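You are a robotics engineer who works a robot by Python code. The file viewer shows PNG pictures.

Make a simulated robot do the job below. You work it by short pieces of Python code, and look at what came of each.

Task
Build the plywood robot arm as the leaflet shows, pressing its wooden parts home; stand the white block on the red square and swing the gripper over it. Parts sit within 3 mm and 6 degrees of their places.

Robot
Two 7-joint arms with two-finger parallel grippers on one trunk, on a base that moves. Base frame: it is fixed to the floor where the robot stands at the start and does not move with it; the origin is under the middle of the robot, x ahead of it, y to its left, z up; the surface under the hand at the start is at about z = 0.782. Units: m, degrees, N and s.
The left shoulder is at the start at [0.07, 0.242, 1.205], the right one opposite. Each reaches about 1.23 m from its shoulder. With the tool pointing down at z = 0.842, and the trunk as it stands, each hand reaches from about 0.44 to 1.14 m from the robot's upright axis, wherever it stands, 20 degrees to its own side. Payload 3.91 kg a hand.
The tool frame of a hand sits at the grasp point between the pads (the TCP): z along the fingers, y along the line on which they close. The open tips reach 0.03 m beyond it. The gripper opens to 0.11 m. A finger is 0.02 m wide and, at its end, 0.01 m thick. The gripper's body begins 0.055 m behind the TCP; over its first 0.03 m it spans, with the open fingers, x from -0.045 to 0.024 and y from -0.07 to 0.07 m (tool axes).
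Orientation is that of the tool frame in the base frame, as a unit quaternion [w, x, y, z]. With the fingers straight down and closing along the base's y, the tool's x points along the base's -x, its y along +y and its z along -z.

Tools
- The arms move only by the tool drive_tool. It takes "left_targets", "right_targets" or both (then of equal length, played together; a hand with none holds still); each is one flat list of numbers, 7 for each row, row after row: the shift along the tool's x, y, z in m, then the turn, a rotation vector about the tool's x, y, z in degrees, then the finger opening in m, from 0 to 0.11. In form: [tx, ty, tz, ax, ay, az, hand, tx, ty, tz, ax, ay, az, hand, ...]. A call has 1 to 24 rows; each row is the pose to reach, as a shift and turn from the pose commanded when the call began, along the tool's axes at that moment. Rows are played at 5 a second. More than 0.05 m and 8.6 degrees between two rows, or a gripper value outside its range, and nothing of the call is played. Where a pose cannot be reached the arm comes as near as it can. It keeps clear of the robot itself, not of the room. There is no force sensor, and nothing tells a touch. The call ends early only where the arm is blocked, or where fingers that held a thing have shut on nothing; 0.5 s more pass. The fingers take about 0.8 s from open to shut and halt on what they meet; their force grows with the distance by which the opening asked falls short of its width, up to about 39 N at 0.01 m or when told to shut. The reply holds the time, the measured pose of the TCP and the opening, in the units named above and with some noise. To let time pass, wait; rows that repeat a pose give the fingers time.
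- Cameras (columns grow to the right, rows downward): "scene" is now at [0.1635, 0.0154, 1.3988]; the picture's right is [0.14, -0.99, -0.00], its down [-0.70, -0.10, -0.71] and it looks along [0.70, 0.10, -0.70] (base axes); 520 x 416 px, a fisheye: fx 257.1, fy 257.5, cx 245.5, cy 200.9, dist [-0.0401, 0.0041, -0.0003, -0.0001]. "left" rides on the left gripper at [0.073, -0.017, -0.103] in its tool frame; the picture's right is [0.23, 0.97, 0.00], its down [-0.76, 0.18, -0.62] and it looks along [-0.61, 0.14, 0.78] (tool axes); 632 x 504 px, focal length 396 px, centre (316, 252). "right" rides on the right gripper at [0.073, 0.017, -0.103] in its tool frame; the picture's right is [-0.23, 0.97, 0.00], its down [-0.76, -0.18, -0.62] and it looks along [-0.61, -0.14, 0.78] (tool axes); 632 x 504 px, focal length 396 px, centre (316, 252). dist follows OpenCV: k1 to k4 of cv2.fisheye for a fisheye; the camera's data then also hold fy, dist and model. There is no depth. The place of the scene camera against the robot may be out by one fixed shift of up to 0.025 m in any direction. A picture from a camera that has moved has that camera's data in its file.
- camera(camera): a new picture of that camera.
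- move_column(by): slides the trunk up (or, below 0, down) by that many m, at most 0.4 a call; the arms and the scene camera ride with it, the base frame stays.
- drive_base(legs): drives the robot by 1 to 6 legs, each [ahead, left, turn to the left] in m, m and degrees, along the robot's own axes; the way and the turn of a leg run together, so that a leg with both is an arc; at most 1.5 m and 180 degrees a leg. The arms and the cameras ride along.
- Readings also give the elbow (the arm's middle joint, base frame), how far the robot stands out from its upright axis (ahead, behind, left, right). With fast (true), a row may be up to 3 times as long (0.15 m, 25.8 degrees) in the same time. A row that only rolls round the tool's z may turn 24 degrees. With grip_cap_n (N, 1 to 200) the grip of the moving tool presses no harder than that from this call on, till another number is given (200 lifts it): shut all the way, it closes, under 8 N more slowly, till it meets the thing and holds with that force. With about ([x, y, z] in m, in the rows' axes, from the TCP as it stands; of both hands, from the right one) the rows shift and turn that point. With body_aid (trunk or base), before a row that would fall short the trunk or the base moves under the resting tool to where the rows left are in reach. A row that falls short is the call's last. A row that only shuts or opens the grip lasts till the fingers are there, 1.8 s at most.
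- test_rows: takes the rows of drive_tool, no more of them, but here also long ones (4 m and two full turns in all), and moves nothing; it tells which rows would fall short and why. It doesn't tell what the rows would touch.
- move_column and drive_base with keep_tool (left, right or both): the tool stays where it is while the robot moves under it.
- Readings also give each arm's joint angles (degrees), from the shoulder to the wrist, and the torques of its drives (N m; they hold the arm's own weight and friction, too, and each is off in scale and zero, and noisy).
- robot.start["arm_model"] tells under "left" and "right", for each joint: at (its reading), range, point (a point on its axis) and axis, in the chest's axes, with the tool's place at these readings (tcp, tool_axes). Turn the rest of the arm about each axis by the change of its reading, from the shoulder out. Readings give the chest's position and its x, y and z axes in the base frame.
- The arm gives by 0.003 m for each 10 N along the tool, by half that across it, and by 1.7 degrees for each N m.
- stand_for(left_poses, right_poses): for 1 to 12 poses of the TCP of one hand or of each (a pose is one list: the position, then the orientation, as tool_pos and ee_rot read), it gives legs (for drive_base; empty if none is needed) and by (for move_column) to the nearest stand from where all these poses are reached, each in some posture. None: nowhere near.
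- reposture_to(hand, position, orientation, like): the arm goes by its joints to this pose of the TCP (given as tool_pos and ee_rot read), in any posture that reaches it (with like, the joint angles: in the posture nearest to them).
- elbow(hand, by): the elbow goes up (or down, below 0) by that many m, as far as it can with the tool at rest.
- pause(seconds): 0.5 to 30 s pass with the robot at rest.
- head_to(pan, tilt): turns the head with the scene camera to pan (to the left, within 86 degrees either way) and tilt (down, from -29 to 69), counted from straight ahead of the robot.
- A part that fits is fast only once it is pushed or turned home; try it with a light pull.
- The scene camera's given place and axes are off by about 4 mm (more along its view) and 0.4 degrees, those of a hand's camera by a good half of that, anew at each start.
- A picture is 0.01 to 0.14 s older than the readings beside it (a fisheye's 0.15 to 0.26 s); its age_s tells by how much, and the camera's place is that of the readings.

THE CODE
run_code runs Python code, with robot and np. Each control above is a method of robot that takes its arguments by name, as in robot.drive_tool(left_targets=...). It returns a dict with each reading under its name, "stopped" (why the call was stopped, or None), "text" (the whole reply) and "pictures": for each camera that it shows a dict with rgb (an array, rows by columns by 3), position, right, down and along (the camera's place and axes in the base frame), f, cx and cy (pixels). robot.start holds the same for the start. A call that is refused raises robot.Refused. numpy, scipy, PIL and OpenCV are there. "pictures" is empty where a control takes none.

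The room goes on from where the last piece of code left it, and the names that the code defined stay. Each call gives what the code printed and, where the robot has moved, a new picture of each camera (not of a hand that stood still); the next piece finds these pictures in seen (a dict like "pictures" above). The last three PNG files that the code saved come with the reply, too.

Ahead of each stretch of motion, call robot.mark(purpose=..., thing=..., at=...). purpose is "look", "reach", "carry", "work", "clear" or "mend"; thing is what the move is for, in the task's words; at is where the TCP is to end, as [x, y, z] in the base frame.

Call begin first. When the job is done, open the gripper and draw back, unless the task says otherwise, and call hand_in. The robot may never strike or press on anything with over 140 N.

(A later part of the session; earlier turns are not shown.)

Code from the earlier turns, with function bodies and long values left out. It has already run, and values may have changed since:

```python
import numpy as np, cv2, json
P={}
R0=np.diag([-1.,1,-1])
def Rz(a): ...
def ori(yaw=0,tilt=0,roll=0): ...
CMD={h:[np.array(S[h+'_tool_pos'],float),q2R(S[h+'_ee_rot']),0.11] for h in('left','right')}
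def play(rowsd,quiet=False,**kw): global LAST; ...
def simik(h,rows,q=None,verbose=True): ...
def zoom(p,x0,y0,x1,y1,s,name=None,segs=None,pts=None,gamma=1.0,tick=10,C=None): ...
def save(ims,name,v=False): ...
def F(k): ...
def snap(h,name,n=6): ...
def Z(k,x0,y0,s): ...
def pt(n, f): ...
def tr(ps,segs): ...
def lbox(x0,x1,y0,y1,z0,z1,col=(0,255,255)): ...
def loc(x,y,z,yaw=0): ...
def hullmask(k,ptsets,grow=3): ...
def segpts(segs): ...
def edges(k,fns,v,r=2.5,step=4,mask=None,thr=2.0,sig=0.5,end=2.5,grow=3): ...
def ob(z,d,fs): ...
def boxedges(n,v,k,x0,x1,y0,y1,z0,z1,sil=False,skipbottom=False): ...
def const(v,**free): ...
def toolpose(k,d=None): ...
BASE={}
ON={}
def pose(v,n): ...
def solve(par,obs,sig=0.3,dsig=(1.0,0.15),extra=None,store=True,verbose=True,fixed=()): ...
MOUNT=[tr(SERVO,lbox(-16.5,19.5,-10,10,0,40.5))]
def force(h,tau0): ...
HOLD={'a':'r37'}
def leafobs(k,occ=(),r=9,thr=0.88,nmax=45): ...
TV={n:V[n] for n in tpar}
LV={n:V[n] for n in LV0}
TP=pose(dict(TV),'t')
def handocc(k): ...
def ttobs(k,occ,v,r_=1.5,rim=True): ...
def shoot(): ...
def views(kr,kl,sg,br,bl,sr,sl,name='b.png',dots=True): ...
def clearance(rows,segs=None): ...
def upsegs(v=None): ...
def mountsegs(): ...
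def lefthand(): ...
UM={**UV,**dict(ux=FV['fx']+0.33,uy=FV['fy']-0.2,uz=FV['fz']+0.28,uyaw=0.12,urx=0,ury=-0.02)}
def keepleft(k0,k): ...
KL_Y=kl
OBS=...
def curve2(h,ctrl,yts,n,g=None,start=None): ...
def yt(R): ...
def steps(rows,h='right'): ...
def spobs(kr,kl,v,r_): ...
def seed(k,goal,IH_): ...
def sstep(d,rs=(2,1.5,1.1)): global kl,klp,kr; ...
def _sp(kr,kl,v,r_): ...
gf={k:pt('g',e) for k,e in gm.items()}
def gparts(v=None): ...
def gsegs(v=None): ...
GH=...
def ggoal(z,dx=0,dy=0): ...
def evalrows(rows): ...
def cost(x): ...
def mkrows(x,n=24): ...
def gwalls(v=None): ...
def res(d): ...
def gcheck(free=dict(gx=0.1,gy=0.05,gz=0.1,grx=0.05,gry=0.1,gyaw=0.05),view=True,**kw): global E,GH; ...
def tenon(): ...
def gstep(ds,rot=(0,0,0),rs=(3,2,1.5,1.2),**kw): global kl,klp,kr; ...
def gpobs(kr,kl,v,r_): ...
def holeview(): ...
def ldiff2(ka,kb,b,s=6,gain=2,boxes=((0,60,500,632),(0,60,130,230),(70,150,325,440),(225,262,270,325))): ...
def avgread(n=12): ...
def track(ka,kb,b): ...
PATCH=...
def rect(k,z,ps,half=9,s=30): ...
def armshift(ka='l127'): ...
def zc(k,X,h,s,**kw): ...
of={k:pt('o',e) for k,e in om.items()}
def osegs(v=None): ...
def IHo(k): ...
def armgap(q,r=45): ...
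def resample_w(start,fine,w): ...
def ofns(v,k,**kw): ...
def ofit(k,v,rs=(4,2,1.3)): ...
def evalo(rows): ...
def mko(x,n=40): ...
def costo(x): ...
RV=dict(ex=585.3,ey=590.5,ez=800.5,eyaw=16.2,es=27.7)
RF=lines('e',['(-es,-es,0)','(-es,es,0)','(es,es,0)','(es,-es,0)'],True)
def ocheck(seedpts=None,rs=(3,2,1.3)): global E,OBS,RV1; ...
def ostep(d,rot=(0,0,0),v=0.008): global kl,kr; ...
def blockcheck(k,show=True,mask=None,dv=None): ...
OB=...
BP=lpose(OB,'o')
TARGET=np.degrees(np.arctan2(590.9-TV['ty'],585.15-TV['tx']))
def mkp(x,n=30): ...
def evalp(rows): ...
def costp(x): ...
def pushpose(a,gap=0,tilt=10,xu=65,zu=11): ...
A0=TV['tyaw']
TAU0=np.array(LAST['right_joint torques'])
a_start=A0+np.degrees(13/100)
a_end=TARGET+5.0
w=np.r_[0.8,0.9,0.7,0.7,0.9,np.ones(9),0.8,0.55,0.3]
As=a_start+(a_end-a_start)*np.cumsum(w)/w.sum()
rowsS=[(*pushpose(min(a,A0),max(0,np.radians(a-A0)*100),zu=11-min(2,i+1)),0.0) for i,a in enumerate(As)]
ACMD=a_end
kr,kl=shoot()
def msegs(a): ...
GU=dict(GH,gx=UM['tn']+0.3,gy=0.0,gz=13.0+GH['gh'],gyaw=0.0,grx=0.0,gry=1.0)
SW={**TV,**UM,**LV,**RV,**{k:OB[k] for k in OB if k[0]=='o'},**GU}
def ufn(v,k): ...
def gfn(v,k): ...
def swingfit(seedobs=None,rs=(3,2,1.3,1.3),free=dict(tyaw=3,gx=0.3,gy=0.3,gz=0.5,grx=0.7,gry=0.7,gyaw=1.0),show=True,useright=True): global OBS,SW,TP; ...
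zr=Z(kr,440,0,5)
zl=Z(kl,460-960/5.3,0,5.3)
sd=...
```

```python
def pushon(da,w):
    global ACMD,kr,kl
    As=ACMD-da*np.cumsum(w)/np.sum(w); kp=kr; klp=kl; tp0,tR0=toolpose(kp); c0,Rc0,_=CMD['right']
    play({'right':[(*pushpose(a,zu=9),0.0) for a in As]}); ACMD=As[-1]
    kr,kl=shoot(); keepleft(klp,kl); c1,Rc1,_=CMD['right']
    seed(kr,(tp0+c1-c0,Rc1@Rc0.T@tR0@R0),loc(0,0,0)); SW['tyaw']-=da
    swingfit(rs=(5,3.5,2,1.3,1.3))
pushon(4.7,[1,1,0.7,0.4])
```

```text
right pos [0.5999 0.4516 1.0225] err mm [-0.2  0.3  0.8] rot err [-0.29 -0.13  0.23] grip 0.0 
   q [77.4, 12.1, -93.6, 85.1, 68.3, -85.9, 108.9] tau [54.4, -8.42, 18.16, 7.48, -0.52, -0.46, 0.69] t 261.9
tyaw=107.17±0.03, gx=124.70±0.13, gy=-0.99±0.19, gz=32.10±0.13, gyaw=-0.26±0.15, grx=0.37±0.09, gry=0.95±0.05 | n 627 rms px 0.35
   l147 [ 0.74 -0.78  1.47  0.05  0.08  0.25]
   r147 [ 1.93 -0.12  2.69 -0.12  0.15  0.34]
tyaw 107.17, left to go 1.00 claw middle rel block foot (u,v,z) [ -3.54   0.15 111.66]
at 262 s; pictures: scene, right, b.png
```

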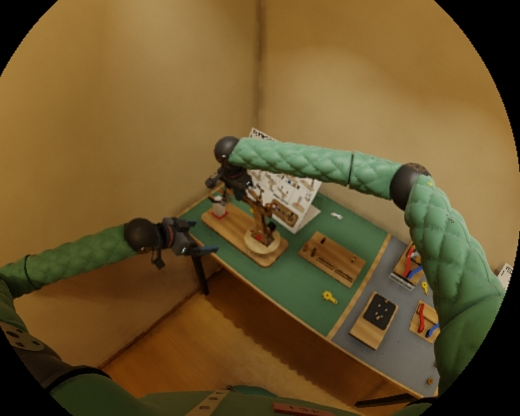

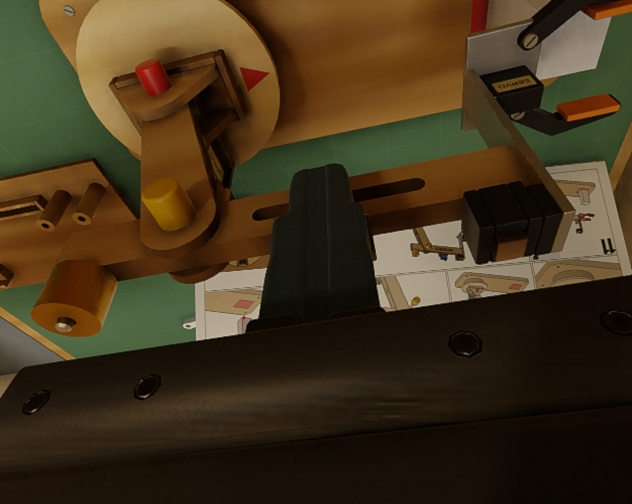

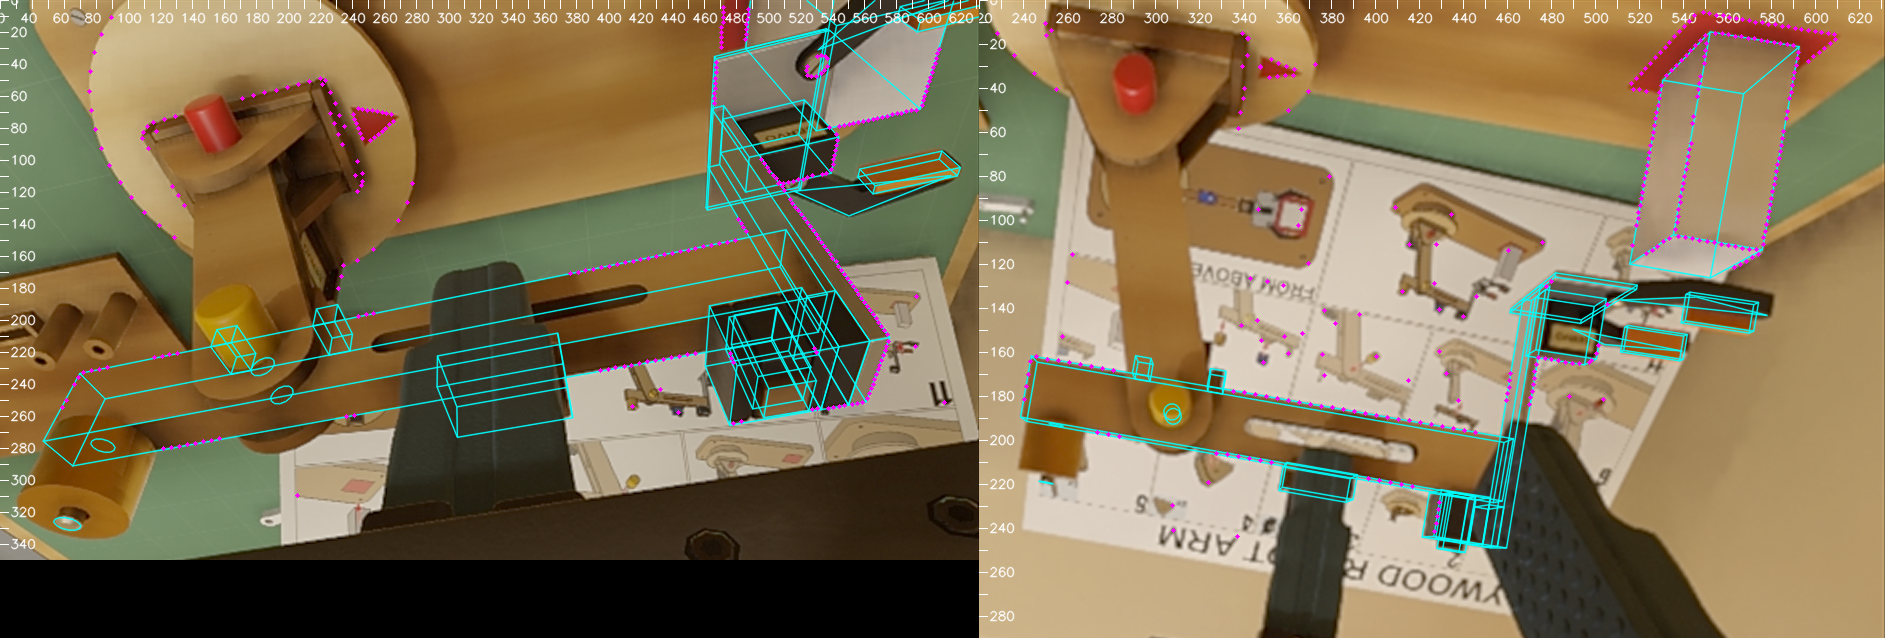

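```python
pushon(0.85,[1])
```

```text
right pos [0.6004 0.4518 1.0223] err mm [-1.  -0.3  0.6] rot err [-0.33 -0.12  0.15] grip 0.0 
   q [77.4, 12.0, -93.5, 84.8, 68.4, -86.2, 109.6] tau [54.51, -7.95, 18.38, 7.91, -0.49, -0.47, 0.79] t 262.4
tyaw=106.25±0.03, gx=124.93±0.13, gy=-1.19±0.19, gz=31.92±0.13, gyaw=-0.04±0.16, grx=0.32±0.10, gry=0.98±0.05 | n 622 rms px 0.37
   l148 [ 0.72 -0.75  1.61  0.05  0.09  0.25]
   r148 [ 0.66 -0.83  2.79 -0.11  0.22  0.33]
tyaw 106.25, left to go 0.08 claw middle rel block foot (u,v,z) [  0.27   0.35 111.45]
at 262 s; pictures: scene, b.png
```

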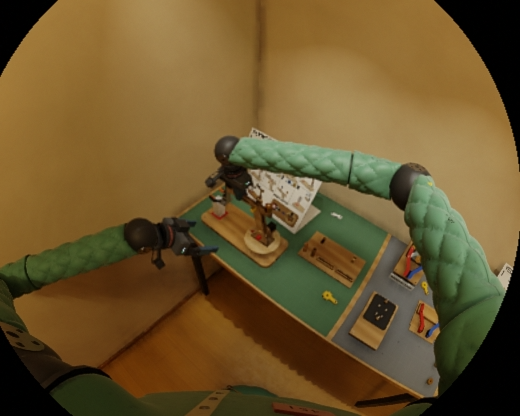

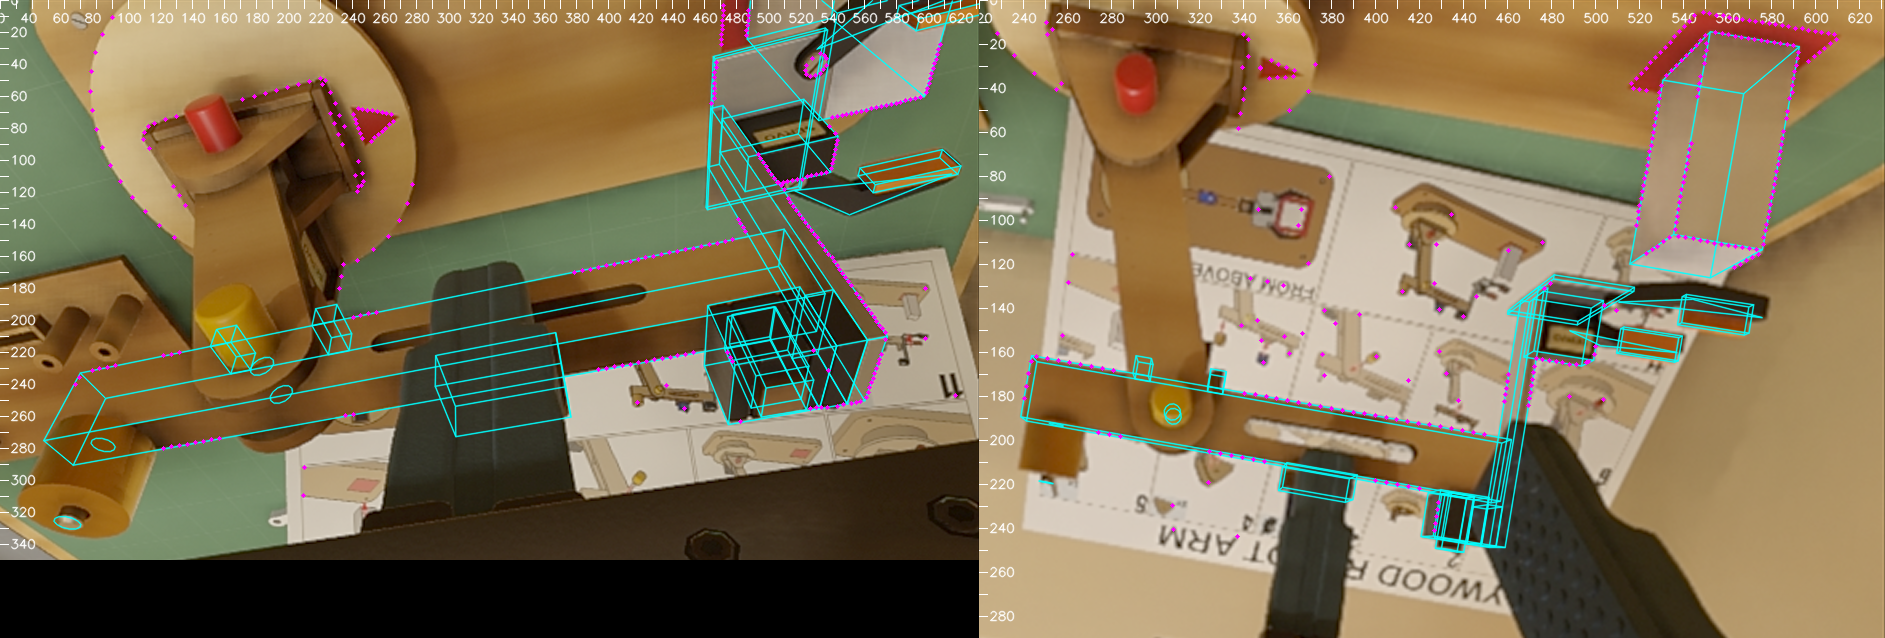

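```python
c,Rc,g=CMD['right']
s1=(c+TP[1]@np.array([0,6,0])/1000,Rc,0.0); s2=(c+TP[1]@np.array([0,20,6])/1000,Rc,0.0)
pe=TP[0]+TP[1]@np.array([110,85,320])/1000; Re=ori(yt(Rc)[0],0)
rowsE=[s1,s2]+curve2('right',[s2[0]+TP[1]@np.array([0,35,40])/1000,pe],[tuple(yt(Rc)),tuple(yt(Re))],6,0.11,start=s2)
steps(rowsE); cm_=clearance(rowsE,mountsegs()); cl_=clearance(rowsE,lefthand()); print(cm_,cl_); simik('right',rowsE)
assert min(cl_)>50 and min(cm_[2:])>15
robot.mark(purpose='clear',thing='plywood robot arm',at=[float(x) for x in pe])
play({'right':rowsE})
klp=kl; kr,kl=shoot(); keepleft(klp,kl)
save([zoom(kr,60,0,632,340,1.65,segs=mountsegs()+tr(BP,osegs()),gamma=0.7),zoom(kl,220,0,632,290,2.2,segs=mountsegs()+tr(BP,osegs()),gamma=0.6)],'a.png')
```

```text
mm [6, 15, 19, 20, 23, 26, 29, 32] deg [0.0, 0.0, 1.7, 1.7, 1.7, 1.7, 1.7, 1.7]
[5, 18, 30, 45, 61, 82, 107, 135] [96, 91, 100, 103, 108, 122, 143, 163]
right end q [ 82.  11. -84.  89.  82. -94. 112.] elbow(T) [ 0.7853 -0.2065  1.3365] max elbow v -0.20645073194556487 min elbow z 1.2865697117480839 max err 2.2319069584062593e-05
right pos [0.5401 0.4425 1.1663] err mm [ 1.1 -1.7 -0. ] rot err [-0.13  0.1   0.12] grip 0.1099 
   q [81.9, 11.3, -84.1, 89.7, 81.8, -94.0, 112.4] tau [53.36, -6.66, 19.15, 6.58, -0.35, -0.53, 0.56] t 264.5
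at 264 s; pictures: scene, right, a.png
```

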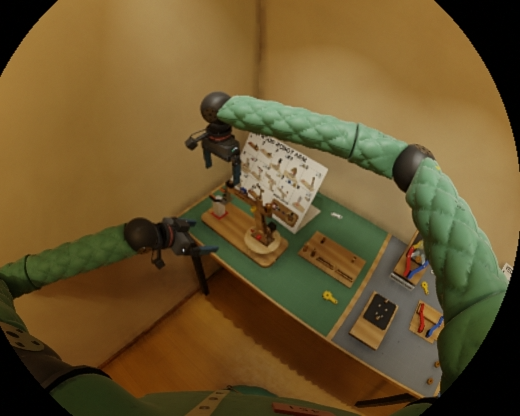

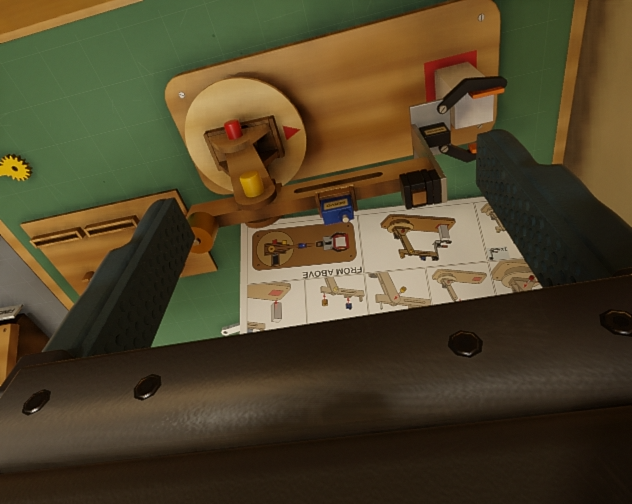

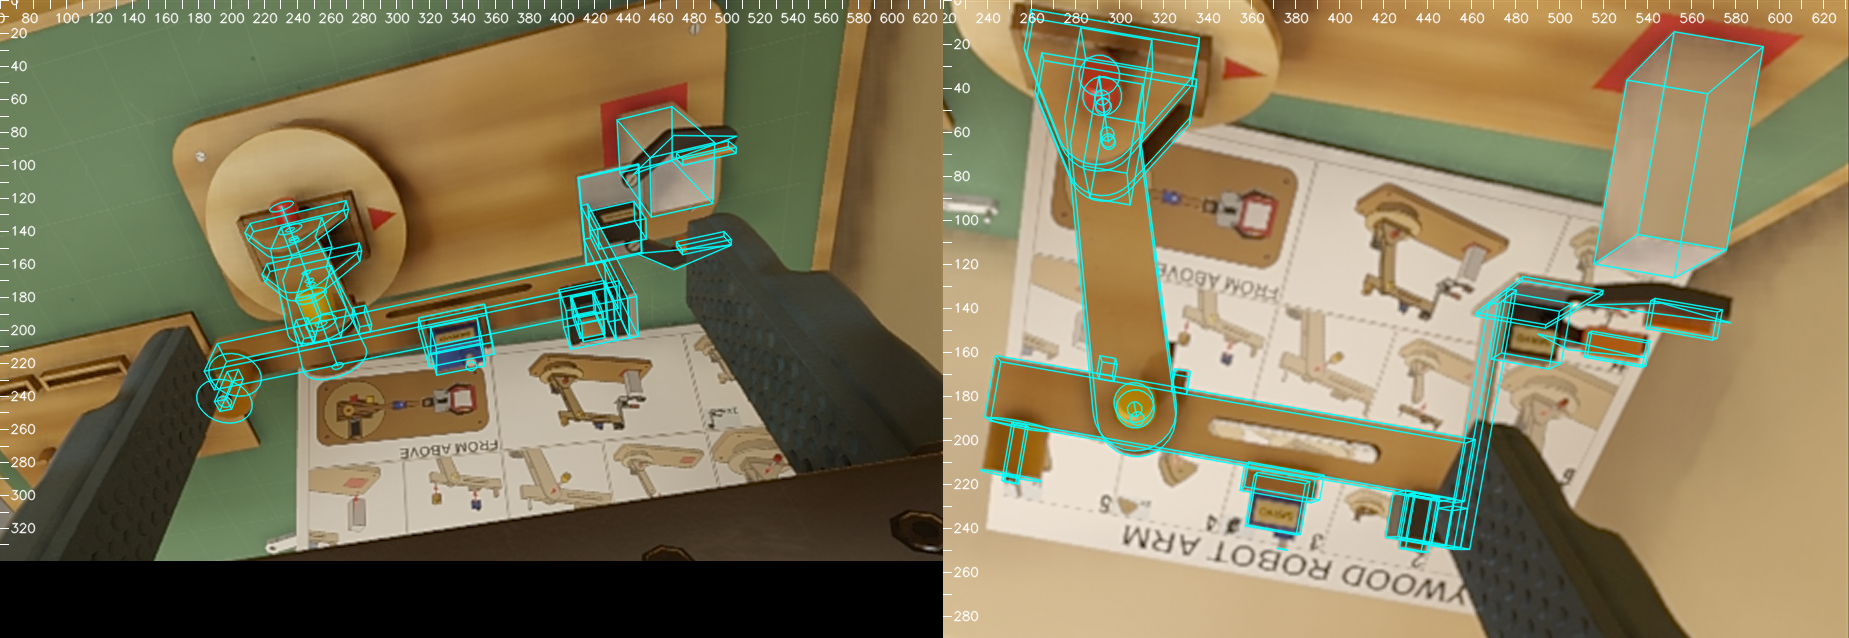

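```python
sd=[(kr,299.5,129,pt('t','(at,0,-fh)')),(kr,424.3,63,pt('e','(-es,-es,0)')),(kr,477,50.5,pt('e','(-es,es,0)')),(kr,442.5,108.5,gf['sp'])]
swingfit(sd)
print('arm patch shift since last push',{n:track(klp,kl,b) for n,b in dict(claws=(500,128,582,170),block=(515,5,612,120),weight=(236,158,330,222)).items()})
save([np.rot90(zoom(kr,170,40,520,330,3.2,gamma=0.65),2).copy(),np.rot90(zoom(kl,220,0,632,270,1.85,gamma=0.6),2).copy()],'a.png')
snap('scene','s_end',4); save([zoom('s_end',170,120,440,400,3.4,gamma=0.75),zoom('s5',170,120,440,400,3.4,gamma=0.75)],'c.png')
```

```text
tyaw=106.00±0.05, gx=125.08±0.13, gy=-0.88±0.19, gz=31.71±0.16, gyaw=-0.24±0.31, grx=0.18±0.17, gry=0.93±0.09 | n 573 rms px 0.28
   l149 [ 0.58 -0.59  1.55  0.02  0.09  0.25]
   r149 [ 2.27  1.5   0.21 -0.14 -0.04 -0.11]
tyaw 106.00, left to go -0.17 claw middle rel block foot (u,v,z) [  1.56   0.58 111.31]
arm patch shift since last push {'claws': [-0.37, 0.33], 'block': [-0.22, 0.0], 'weight': [-0.05, -0.02]}
at 264 s; pictures: b.png, a.png, c.png
```

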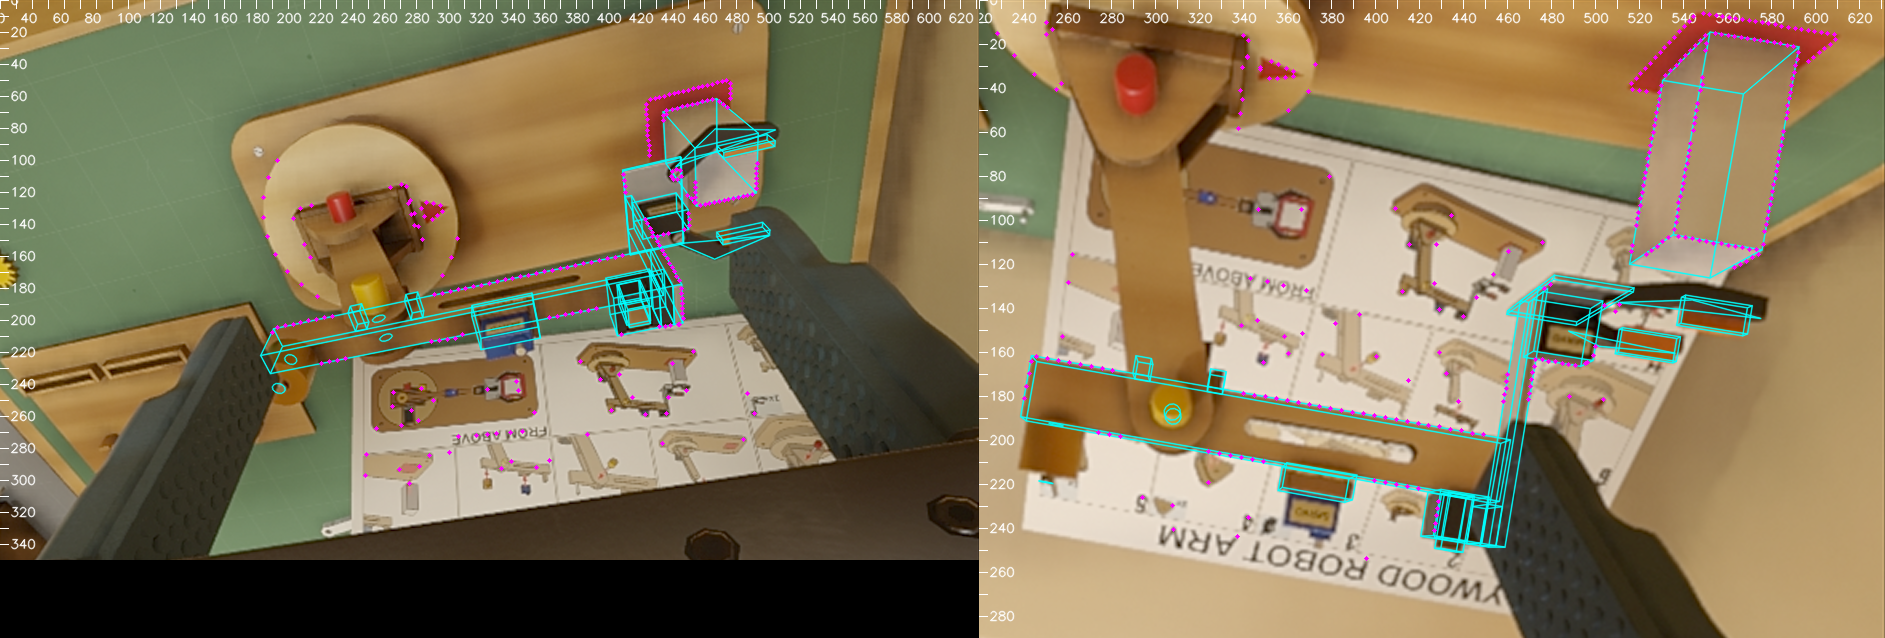

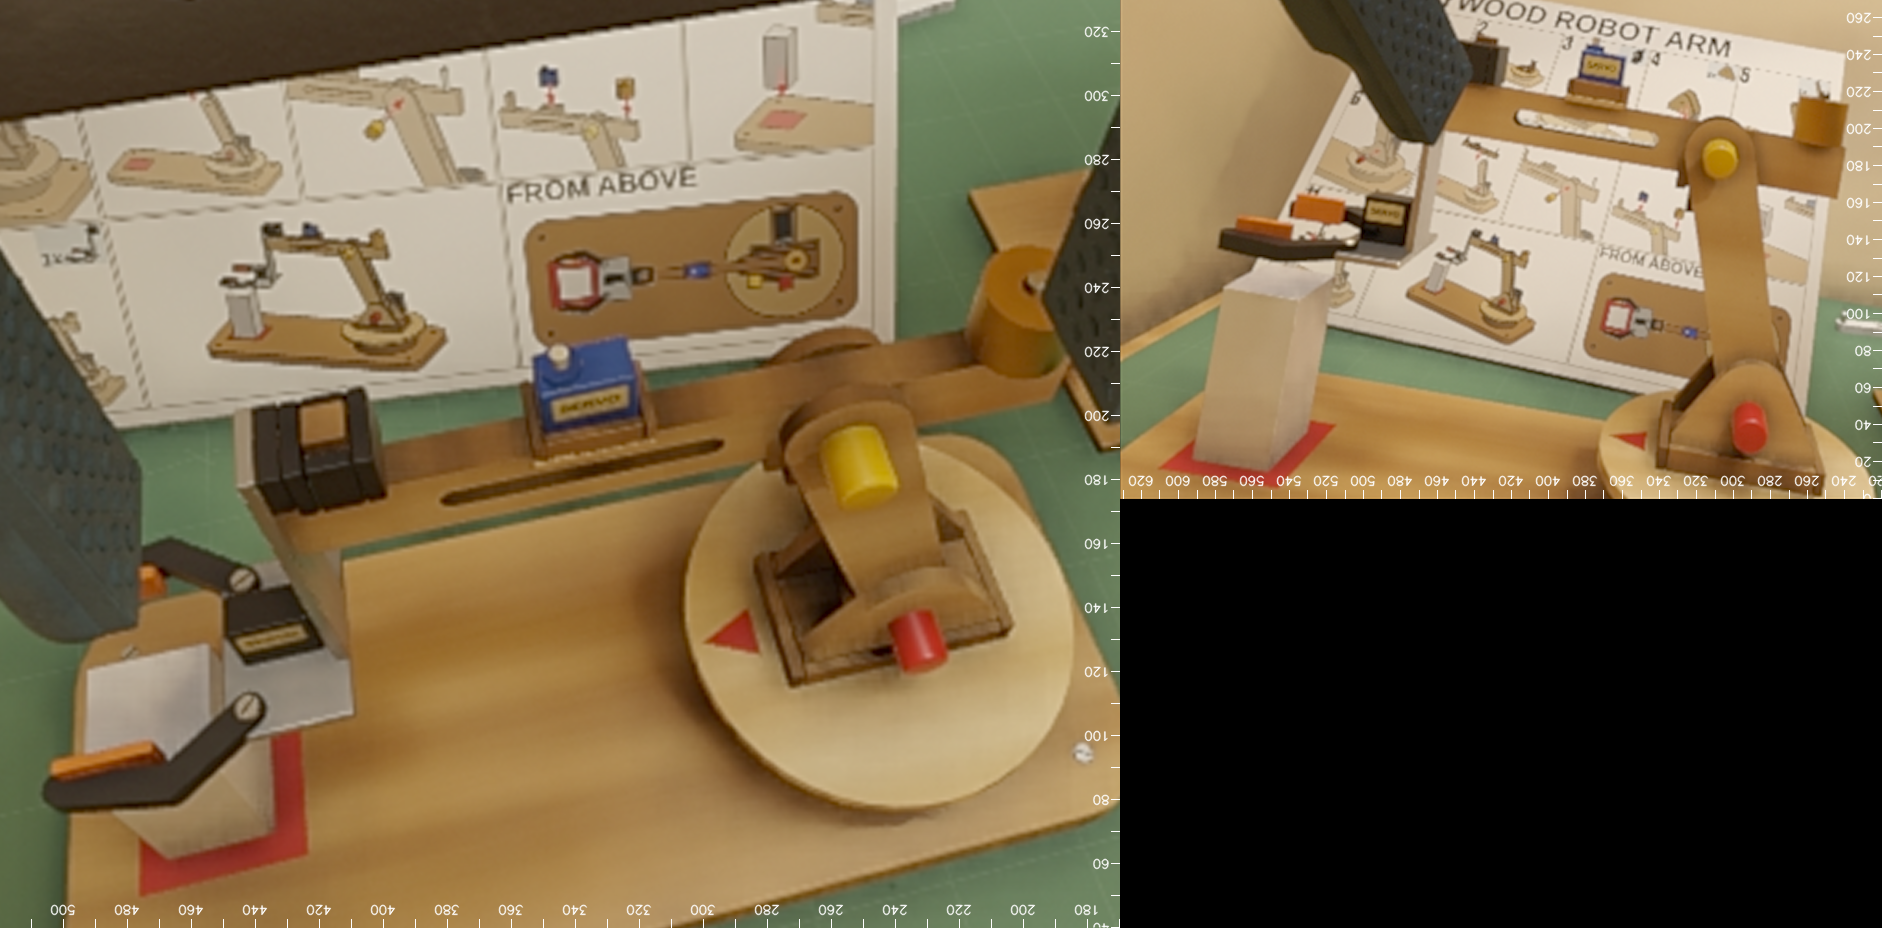

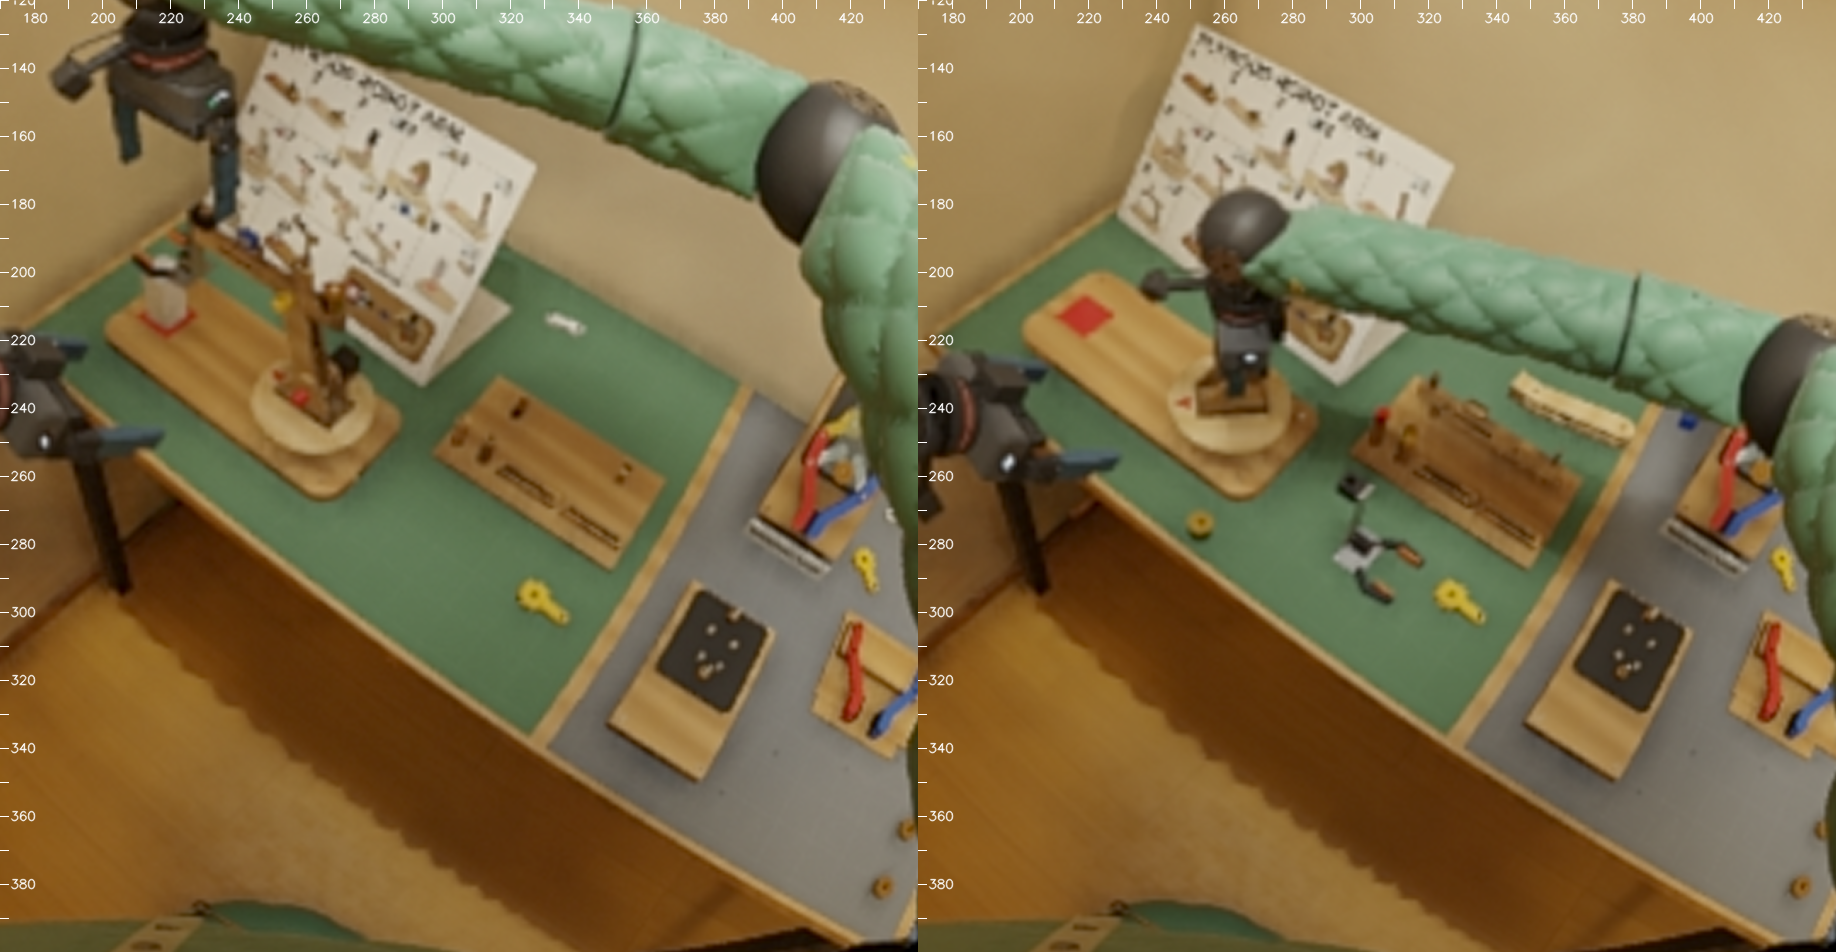

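```python
PP={n:PATCH[n] for n in ('weight','ypin','redpin','plate','bservo','tt','leaf1')}; PP['slotR']=(375,172,405,195); PP['forktop']=(283,188,312,208)
for ka,kb in (('l125','l134'),('l125','l144'),('l125','l145'),(KL_Y,'l134')):
    print(ka,kb,{n:(np.round(track(ka,kb,b),2).tolist() if track(ka,kb,b) else None) for n,b in PP.items()})
v=solve(const(SW,tyaw=1,ux=2,uz=2,ury=2,gx=1,gy=1,gz=1,gry=1,grx=1),OBS,dsig=(2.5,0.25),store=False)
print({k:(round(UM[k],2),round(v[k],2)) for k in ('ux','uz','ury')})
bx=((0,45,222,262),(70,150,325,440),(10,60,140,225))
a=ldiff2('l125','l134',(225,0,410,250),3.4,3,boxes=bx); save(a,'a.png')
```

```text
l125 l134 {'weight': [0.07, 0.24], 'ypin': [-0.06, 0.27], 'redpin': [-0.02, 0.06], 'plate': [0.17, -0.19], 'bservo': [0.2, 0.12], 'tt': [0.0, -0.02], 'leaf1': [0.07, 0.15], 'slotR': [0.09, -0.14], 'forktop': [0.01, 0.15]}
l125 l144 {'weight': [-0.48, 0.14], 'ypin': [-0.64, -0.0], 'redpin': [-0.53, -0.2], 'plate': [0.46, -1.06], 'bservo': [-0.35, -0.09], 'tt': None, 'leaf1': [-0.34, 0.11], 'slotR': [-0.53, 0.05], 'forktop': [-0.65, 0.18]}
l125 l145 {'weight': [-0.01, -0.12], 'ypin': [-0.04, 0.1], 'redpin': [0.01, -0.4], 'plate': [0.83, -1.56], 'bservo': [0.1, 0.24], 'tt': [-0.57, -0.01], 'leaf1': [-0.07, -0.04], 'slotR': [-0.14, -0.44], 'forktop': [-2.66, -0.58]}
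l105 l134 {'weight': [0.4, 0.54], 'ypin': [0.61, -0.15], 'redpin': [0.32, -0.39], 'plate': [0.32, -0.28], 'bservo': [0.12, -0.3], 'tt': [0.51, -0.38], 'leaf1': [0.3, -0.14], 'slotR': [1.52, -0.06], 'forktop': [0.83, 0.03]}
tyaw=105.93±0.05, ux=35.37±0.19, uz=138.06±0.12, ury=0.06±0.06, gx=124.65±0.20, gy=-0.86±0.20, gz=31.94±0.19, grx=0.25±0.14, gry=0.86±0.10 | n 573 rms px 0.26
   l149 [0.57 0.02 0.69 0.04 0.02 0.2 ]
   r149 [ 1.97  1.69 -0.01 -0.15 -0.08 -0.12]
{'ux': (34.8, 35.37), 'uz': (138.49, 138.06), 'ury': (-0.02, 0.06)}
[[1.0, 9.999999747378752e-05, 0.07119999825954437], [-9.999999747378752e-05, 1.0, 0.1632000058889389]]
at 264 s; pictures: a.png
```

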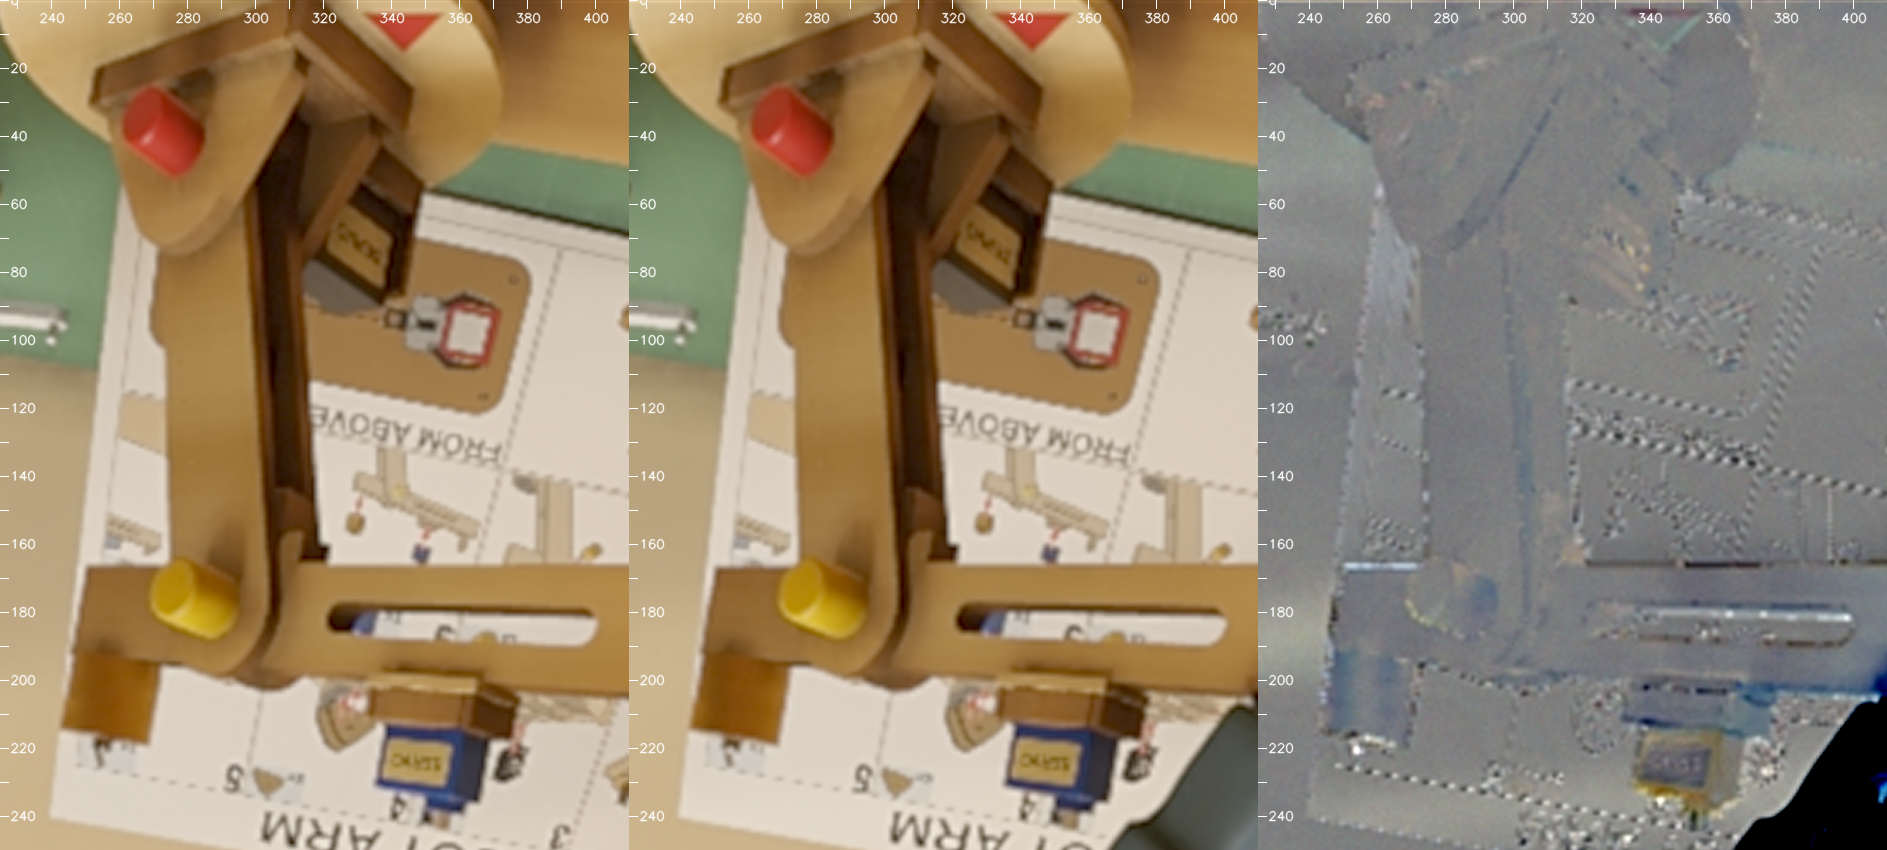

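```python
def msub(a,idx): return [((TP[0]+Rz(a)@np.array(s_[0])),(TP[0]+Rz(a)@np.array(s_[1]))) for i in idx for s_ in MOUNT[i]]
save([zoom(k,245,0,355,100,5.6,gamma=0.55) for k in ('l125','l144','l145')],'a.png')
for kb in ('l134','l135','l144','l145'):
    print(kb,{n:np.round(track('l125',kb,b),2).tolist() for n,b in dict(plate_edge=(256,42,270,68),redpin=(258,22,288,54),frame=(246,5,300,32)).items() if track('l125',kb,b)})
save([zoom(kl,245,0,355,100,8,gamma=0.5),zoom(kl,245,0,355,100,8,segs=msub(TV['tyaw'],(1,2)),gamma=0.5)],'b.png')
```

```text
l134 {'plate_edge': [-0.04, 0.08], 'redpin': [0.0, 0.1], 'frame': [0.01, 0.12]}
l135 {'plate_edge': [1.09, -0.3], 'redpin': [1.87, -0.28], 'frame': [1.83, -0.17]}
l144 {'plate_edge': [-0.61, 0.4], 'redpin': [-0.51, -0.46], 'frame': [-2.29, -0.04]}
l145 {'plate_edge': [-0.26, 0.19], 'redpin': [0.02, -0.03], 'frame': [0.67, -0.52]}
at 264 s; pictures: a.png, b.png
```

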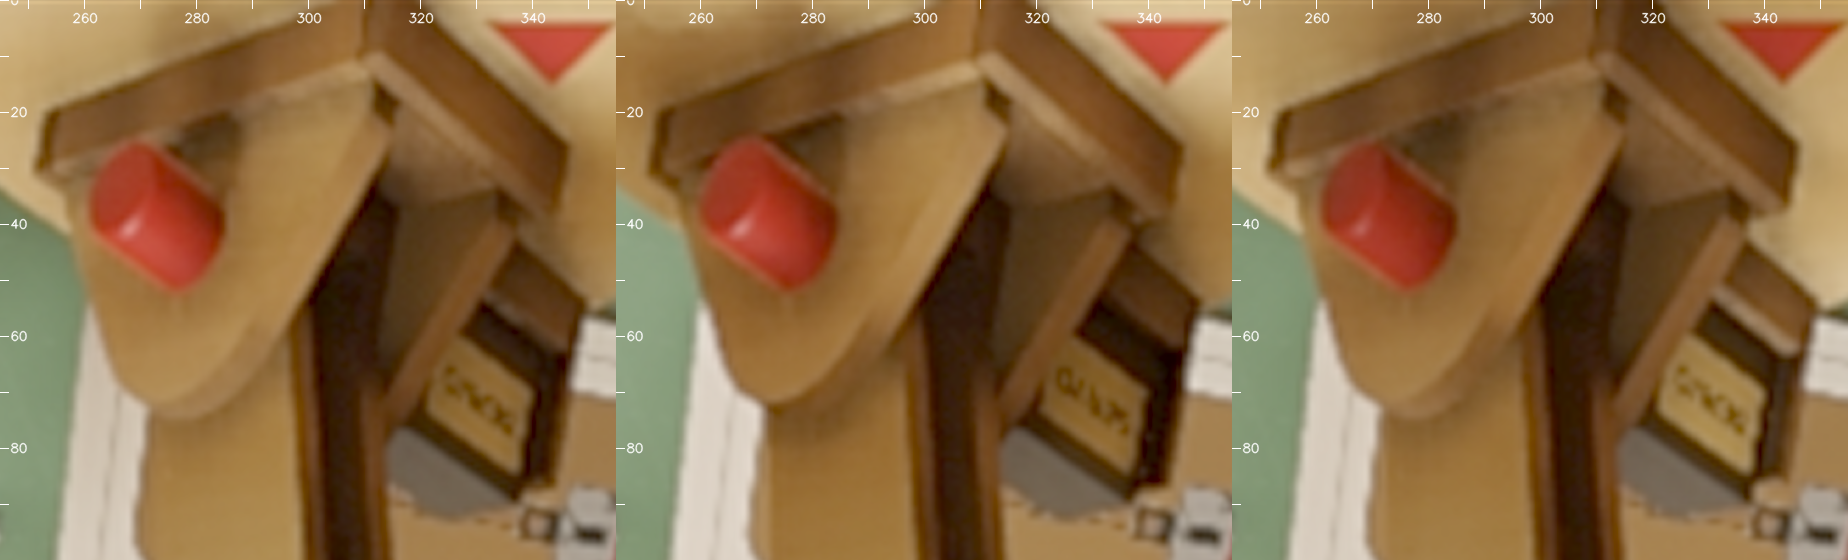

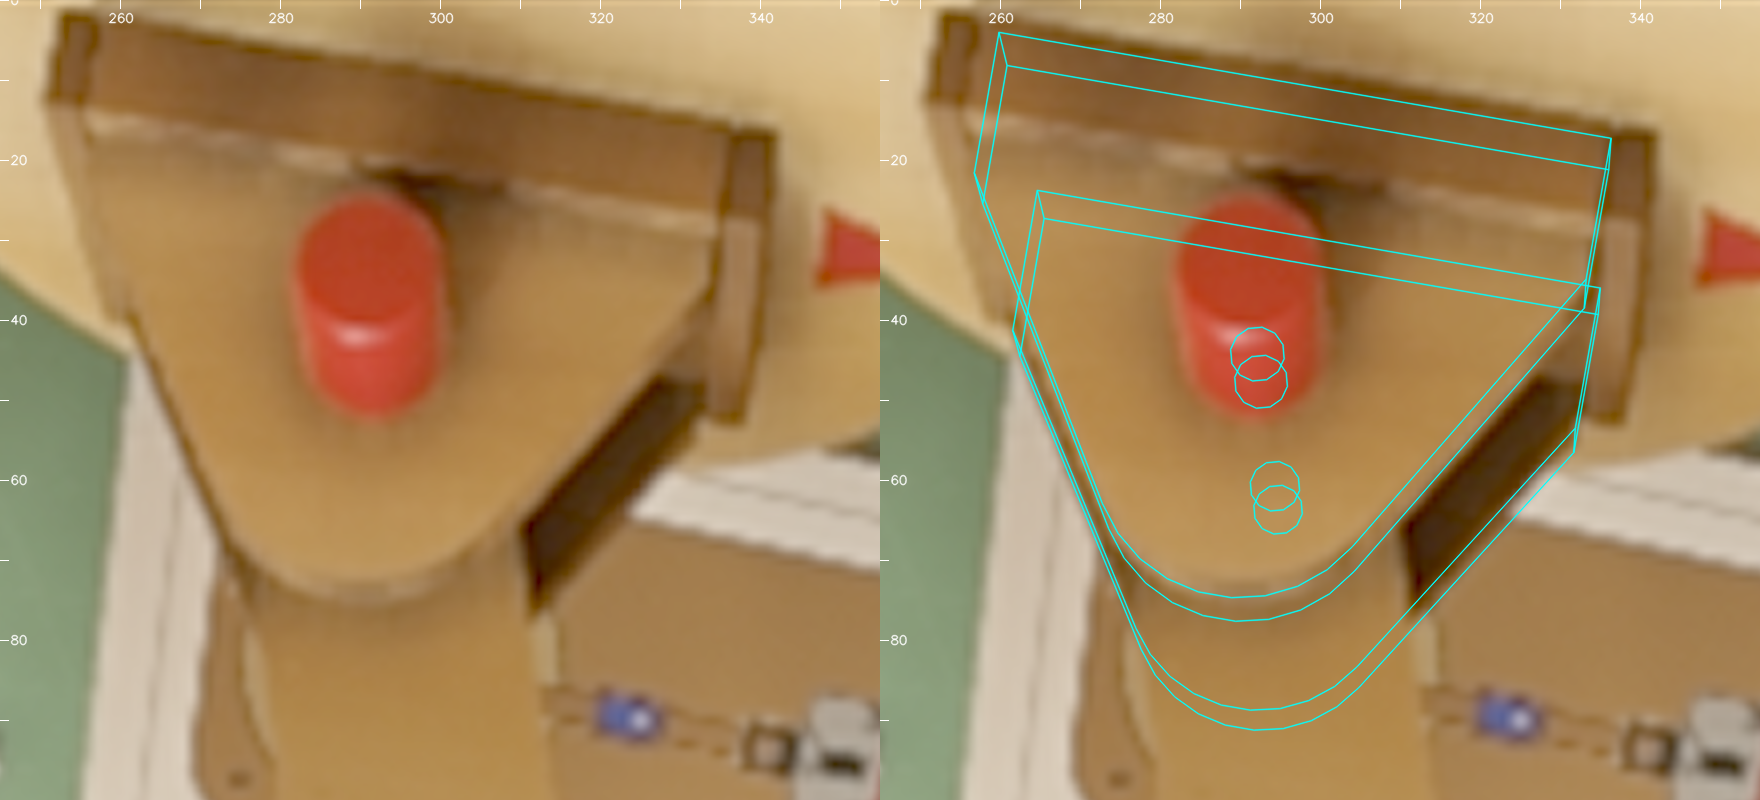

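Request:
hand_in()

```text
Handed in.
```

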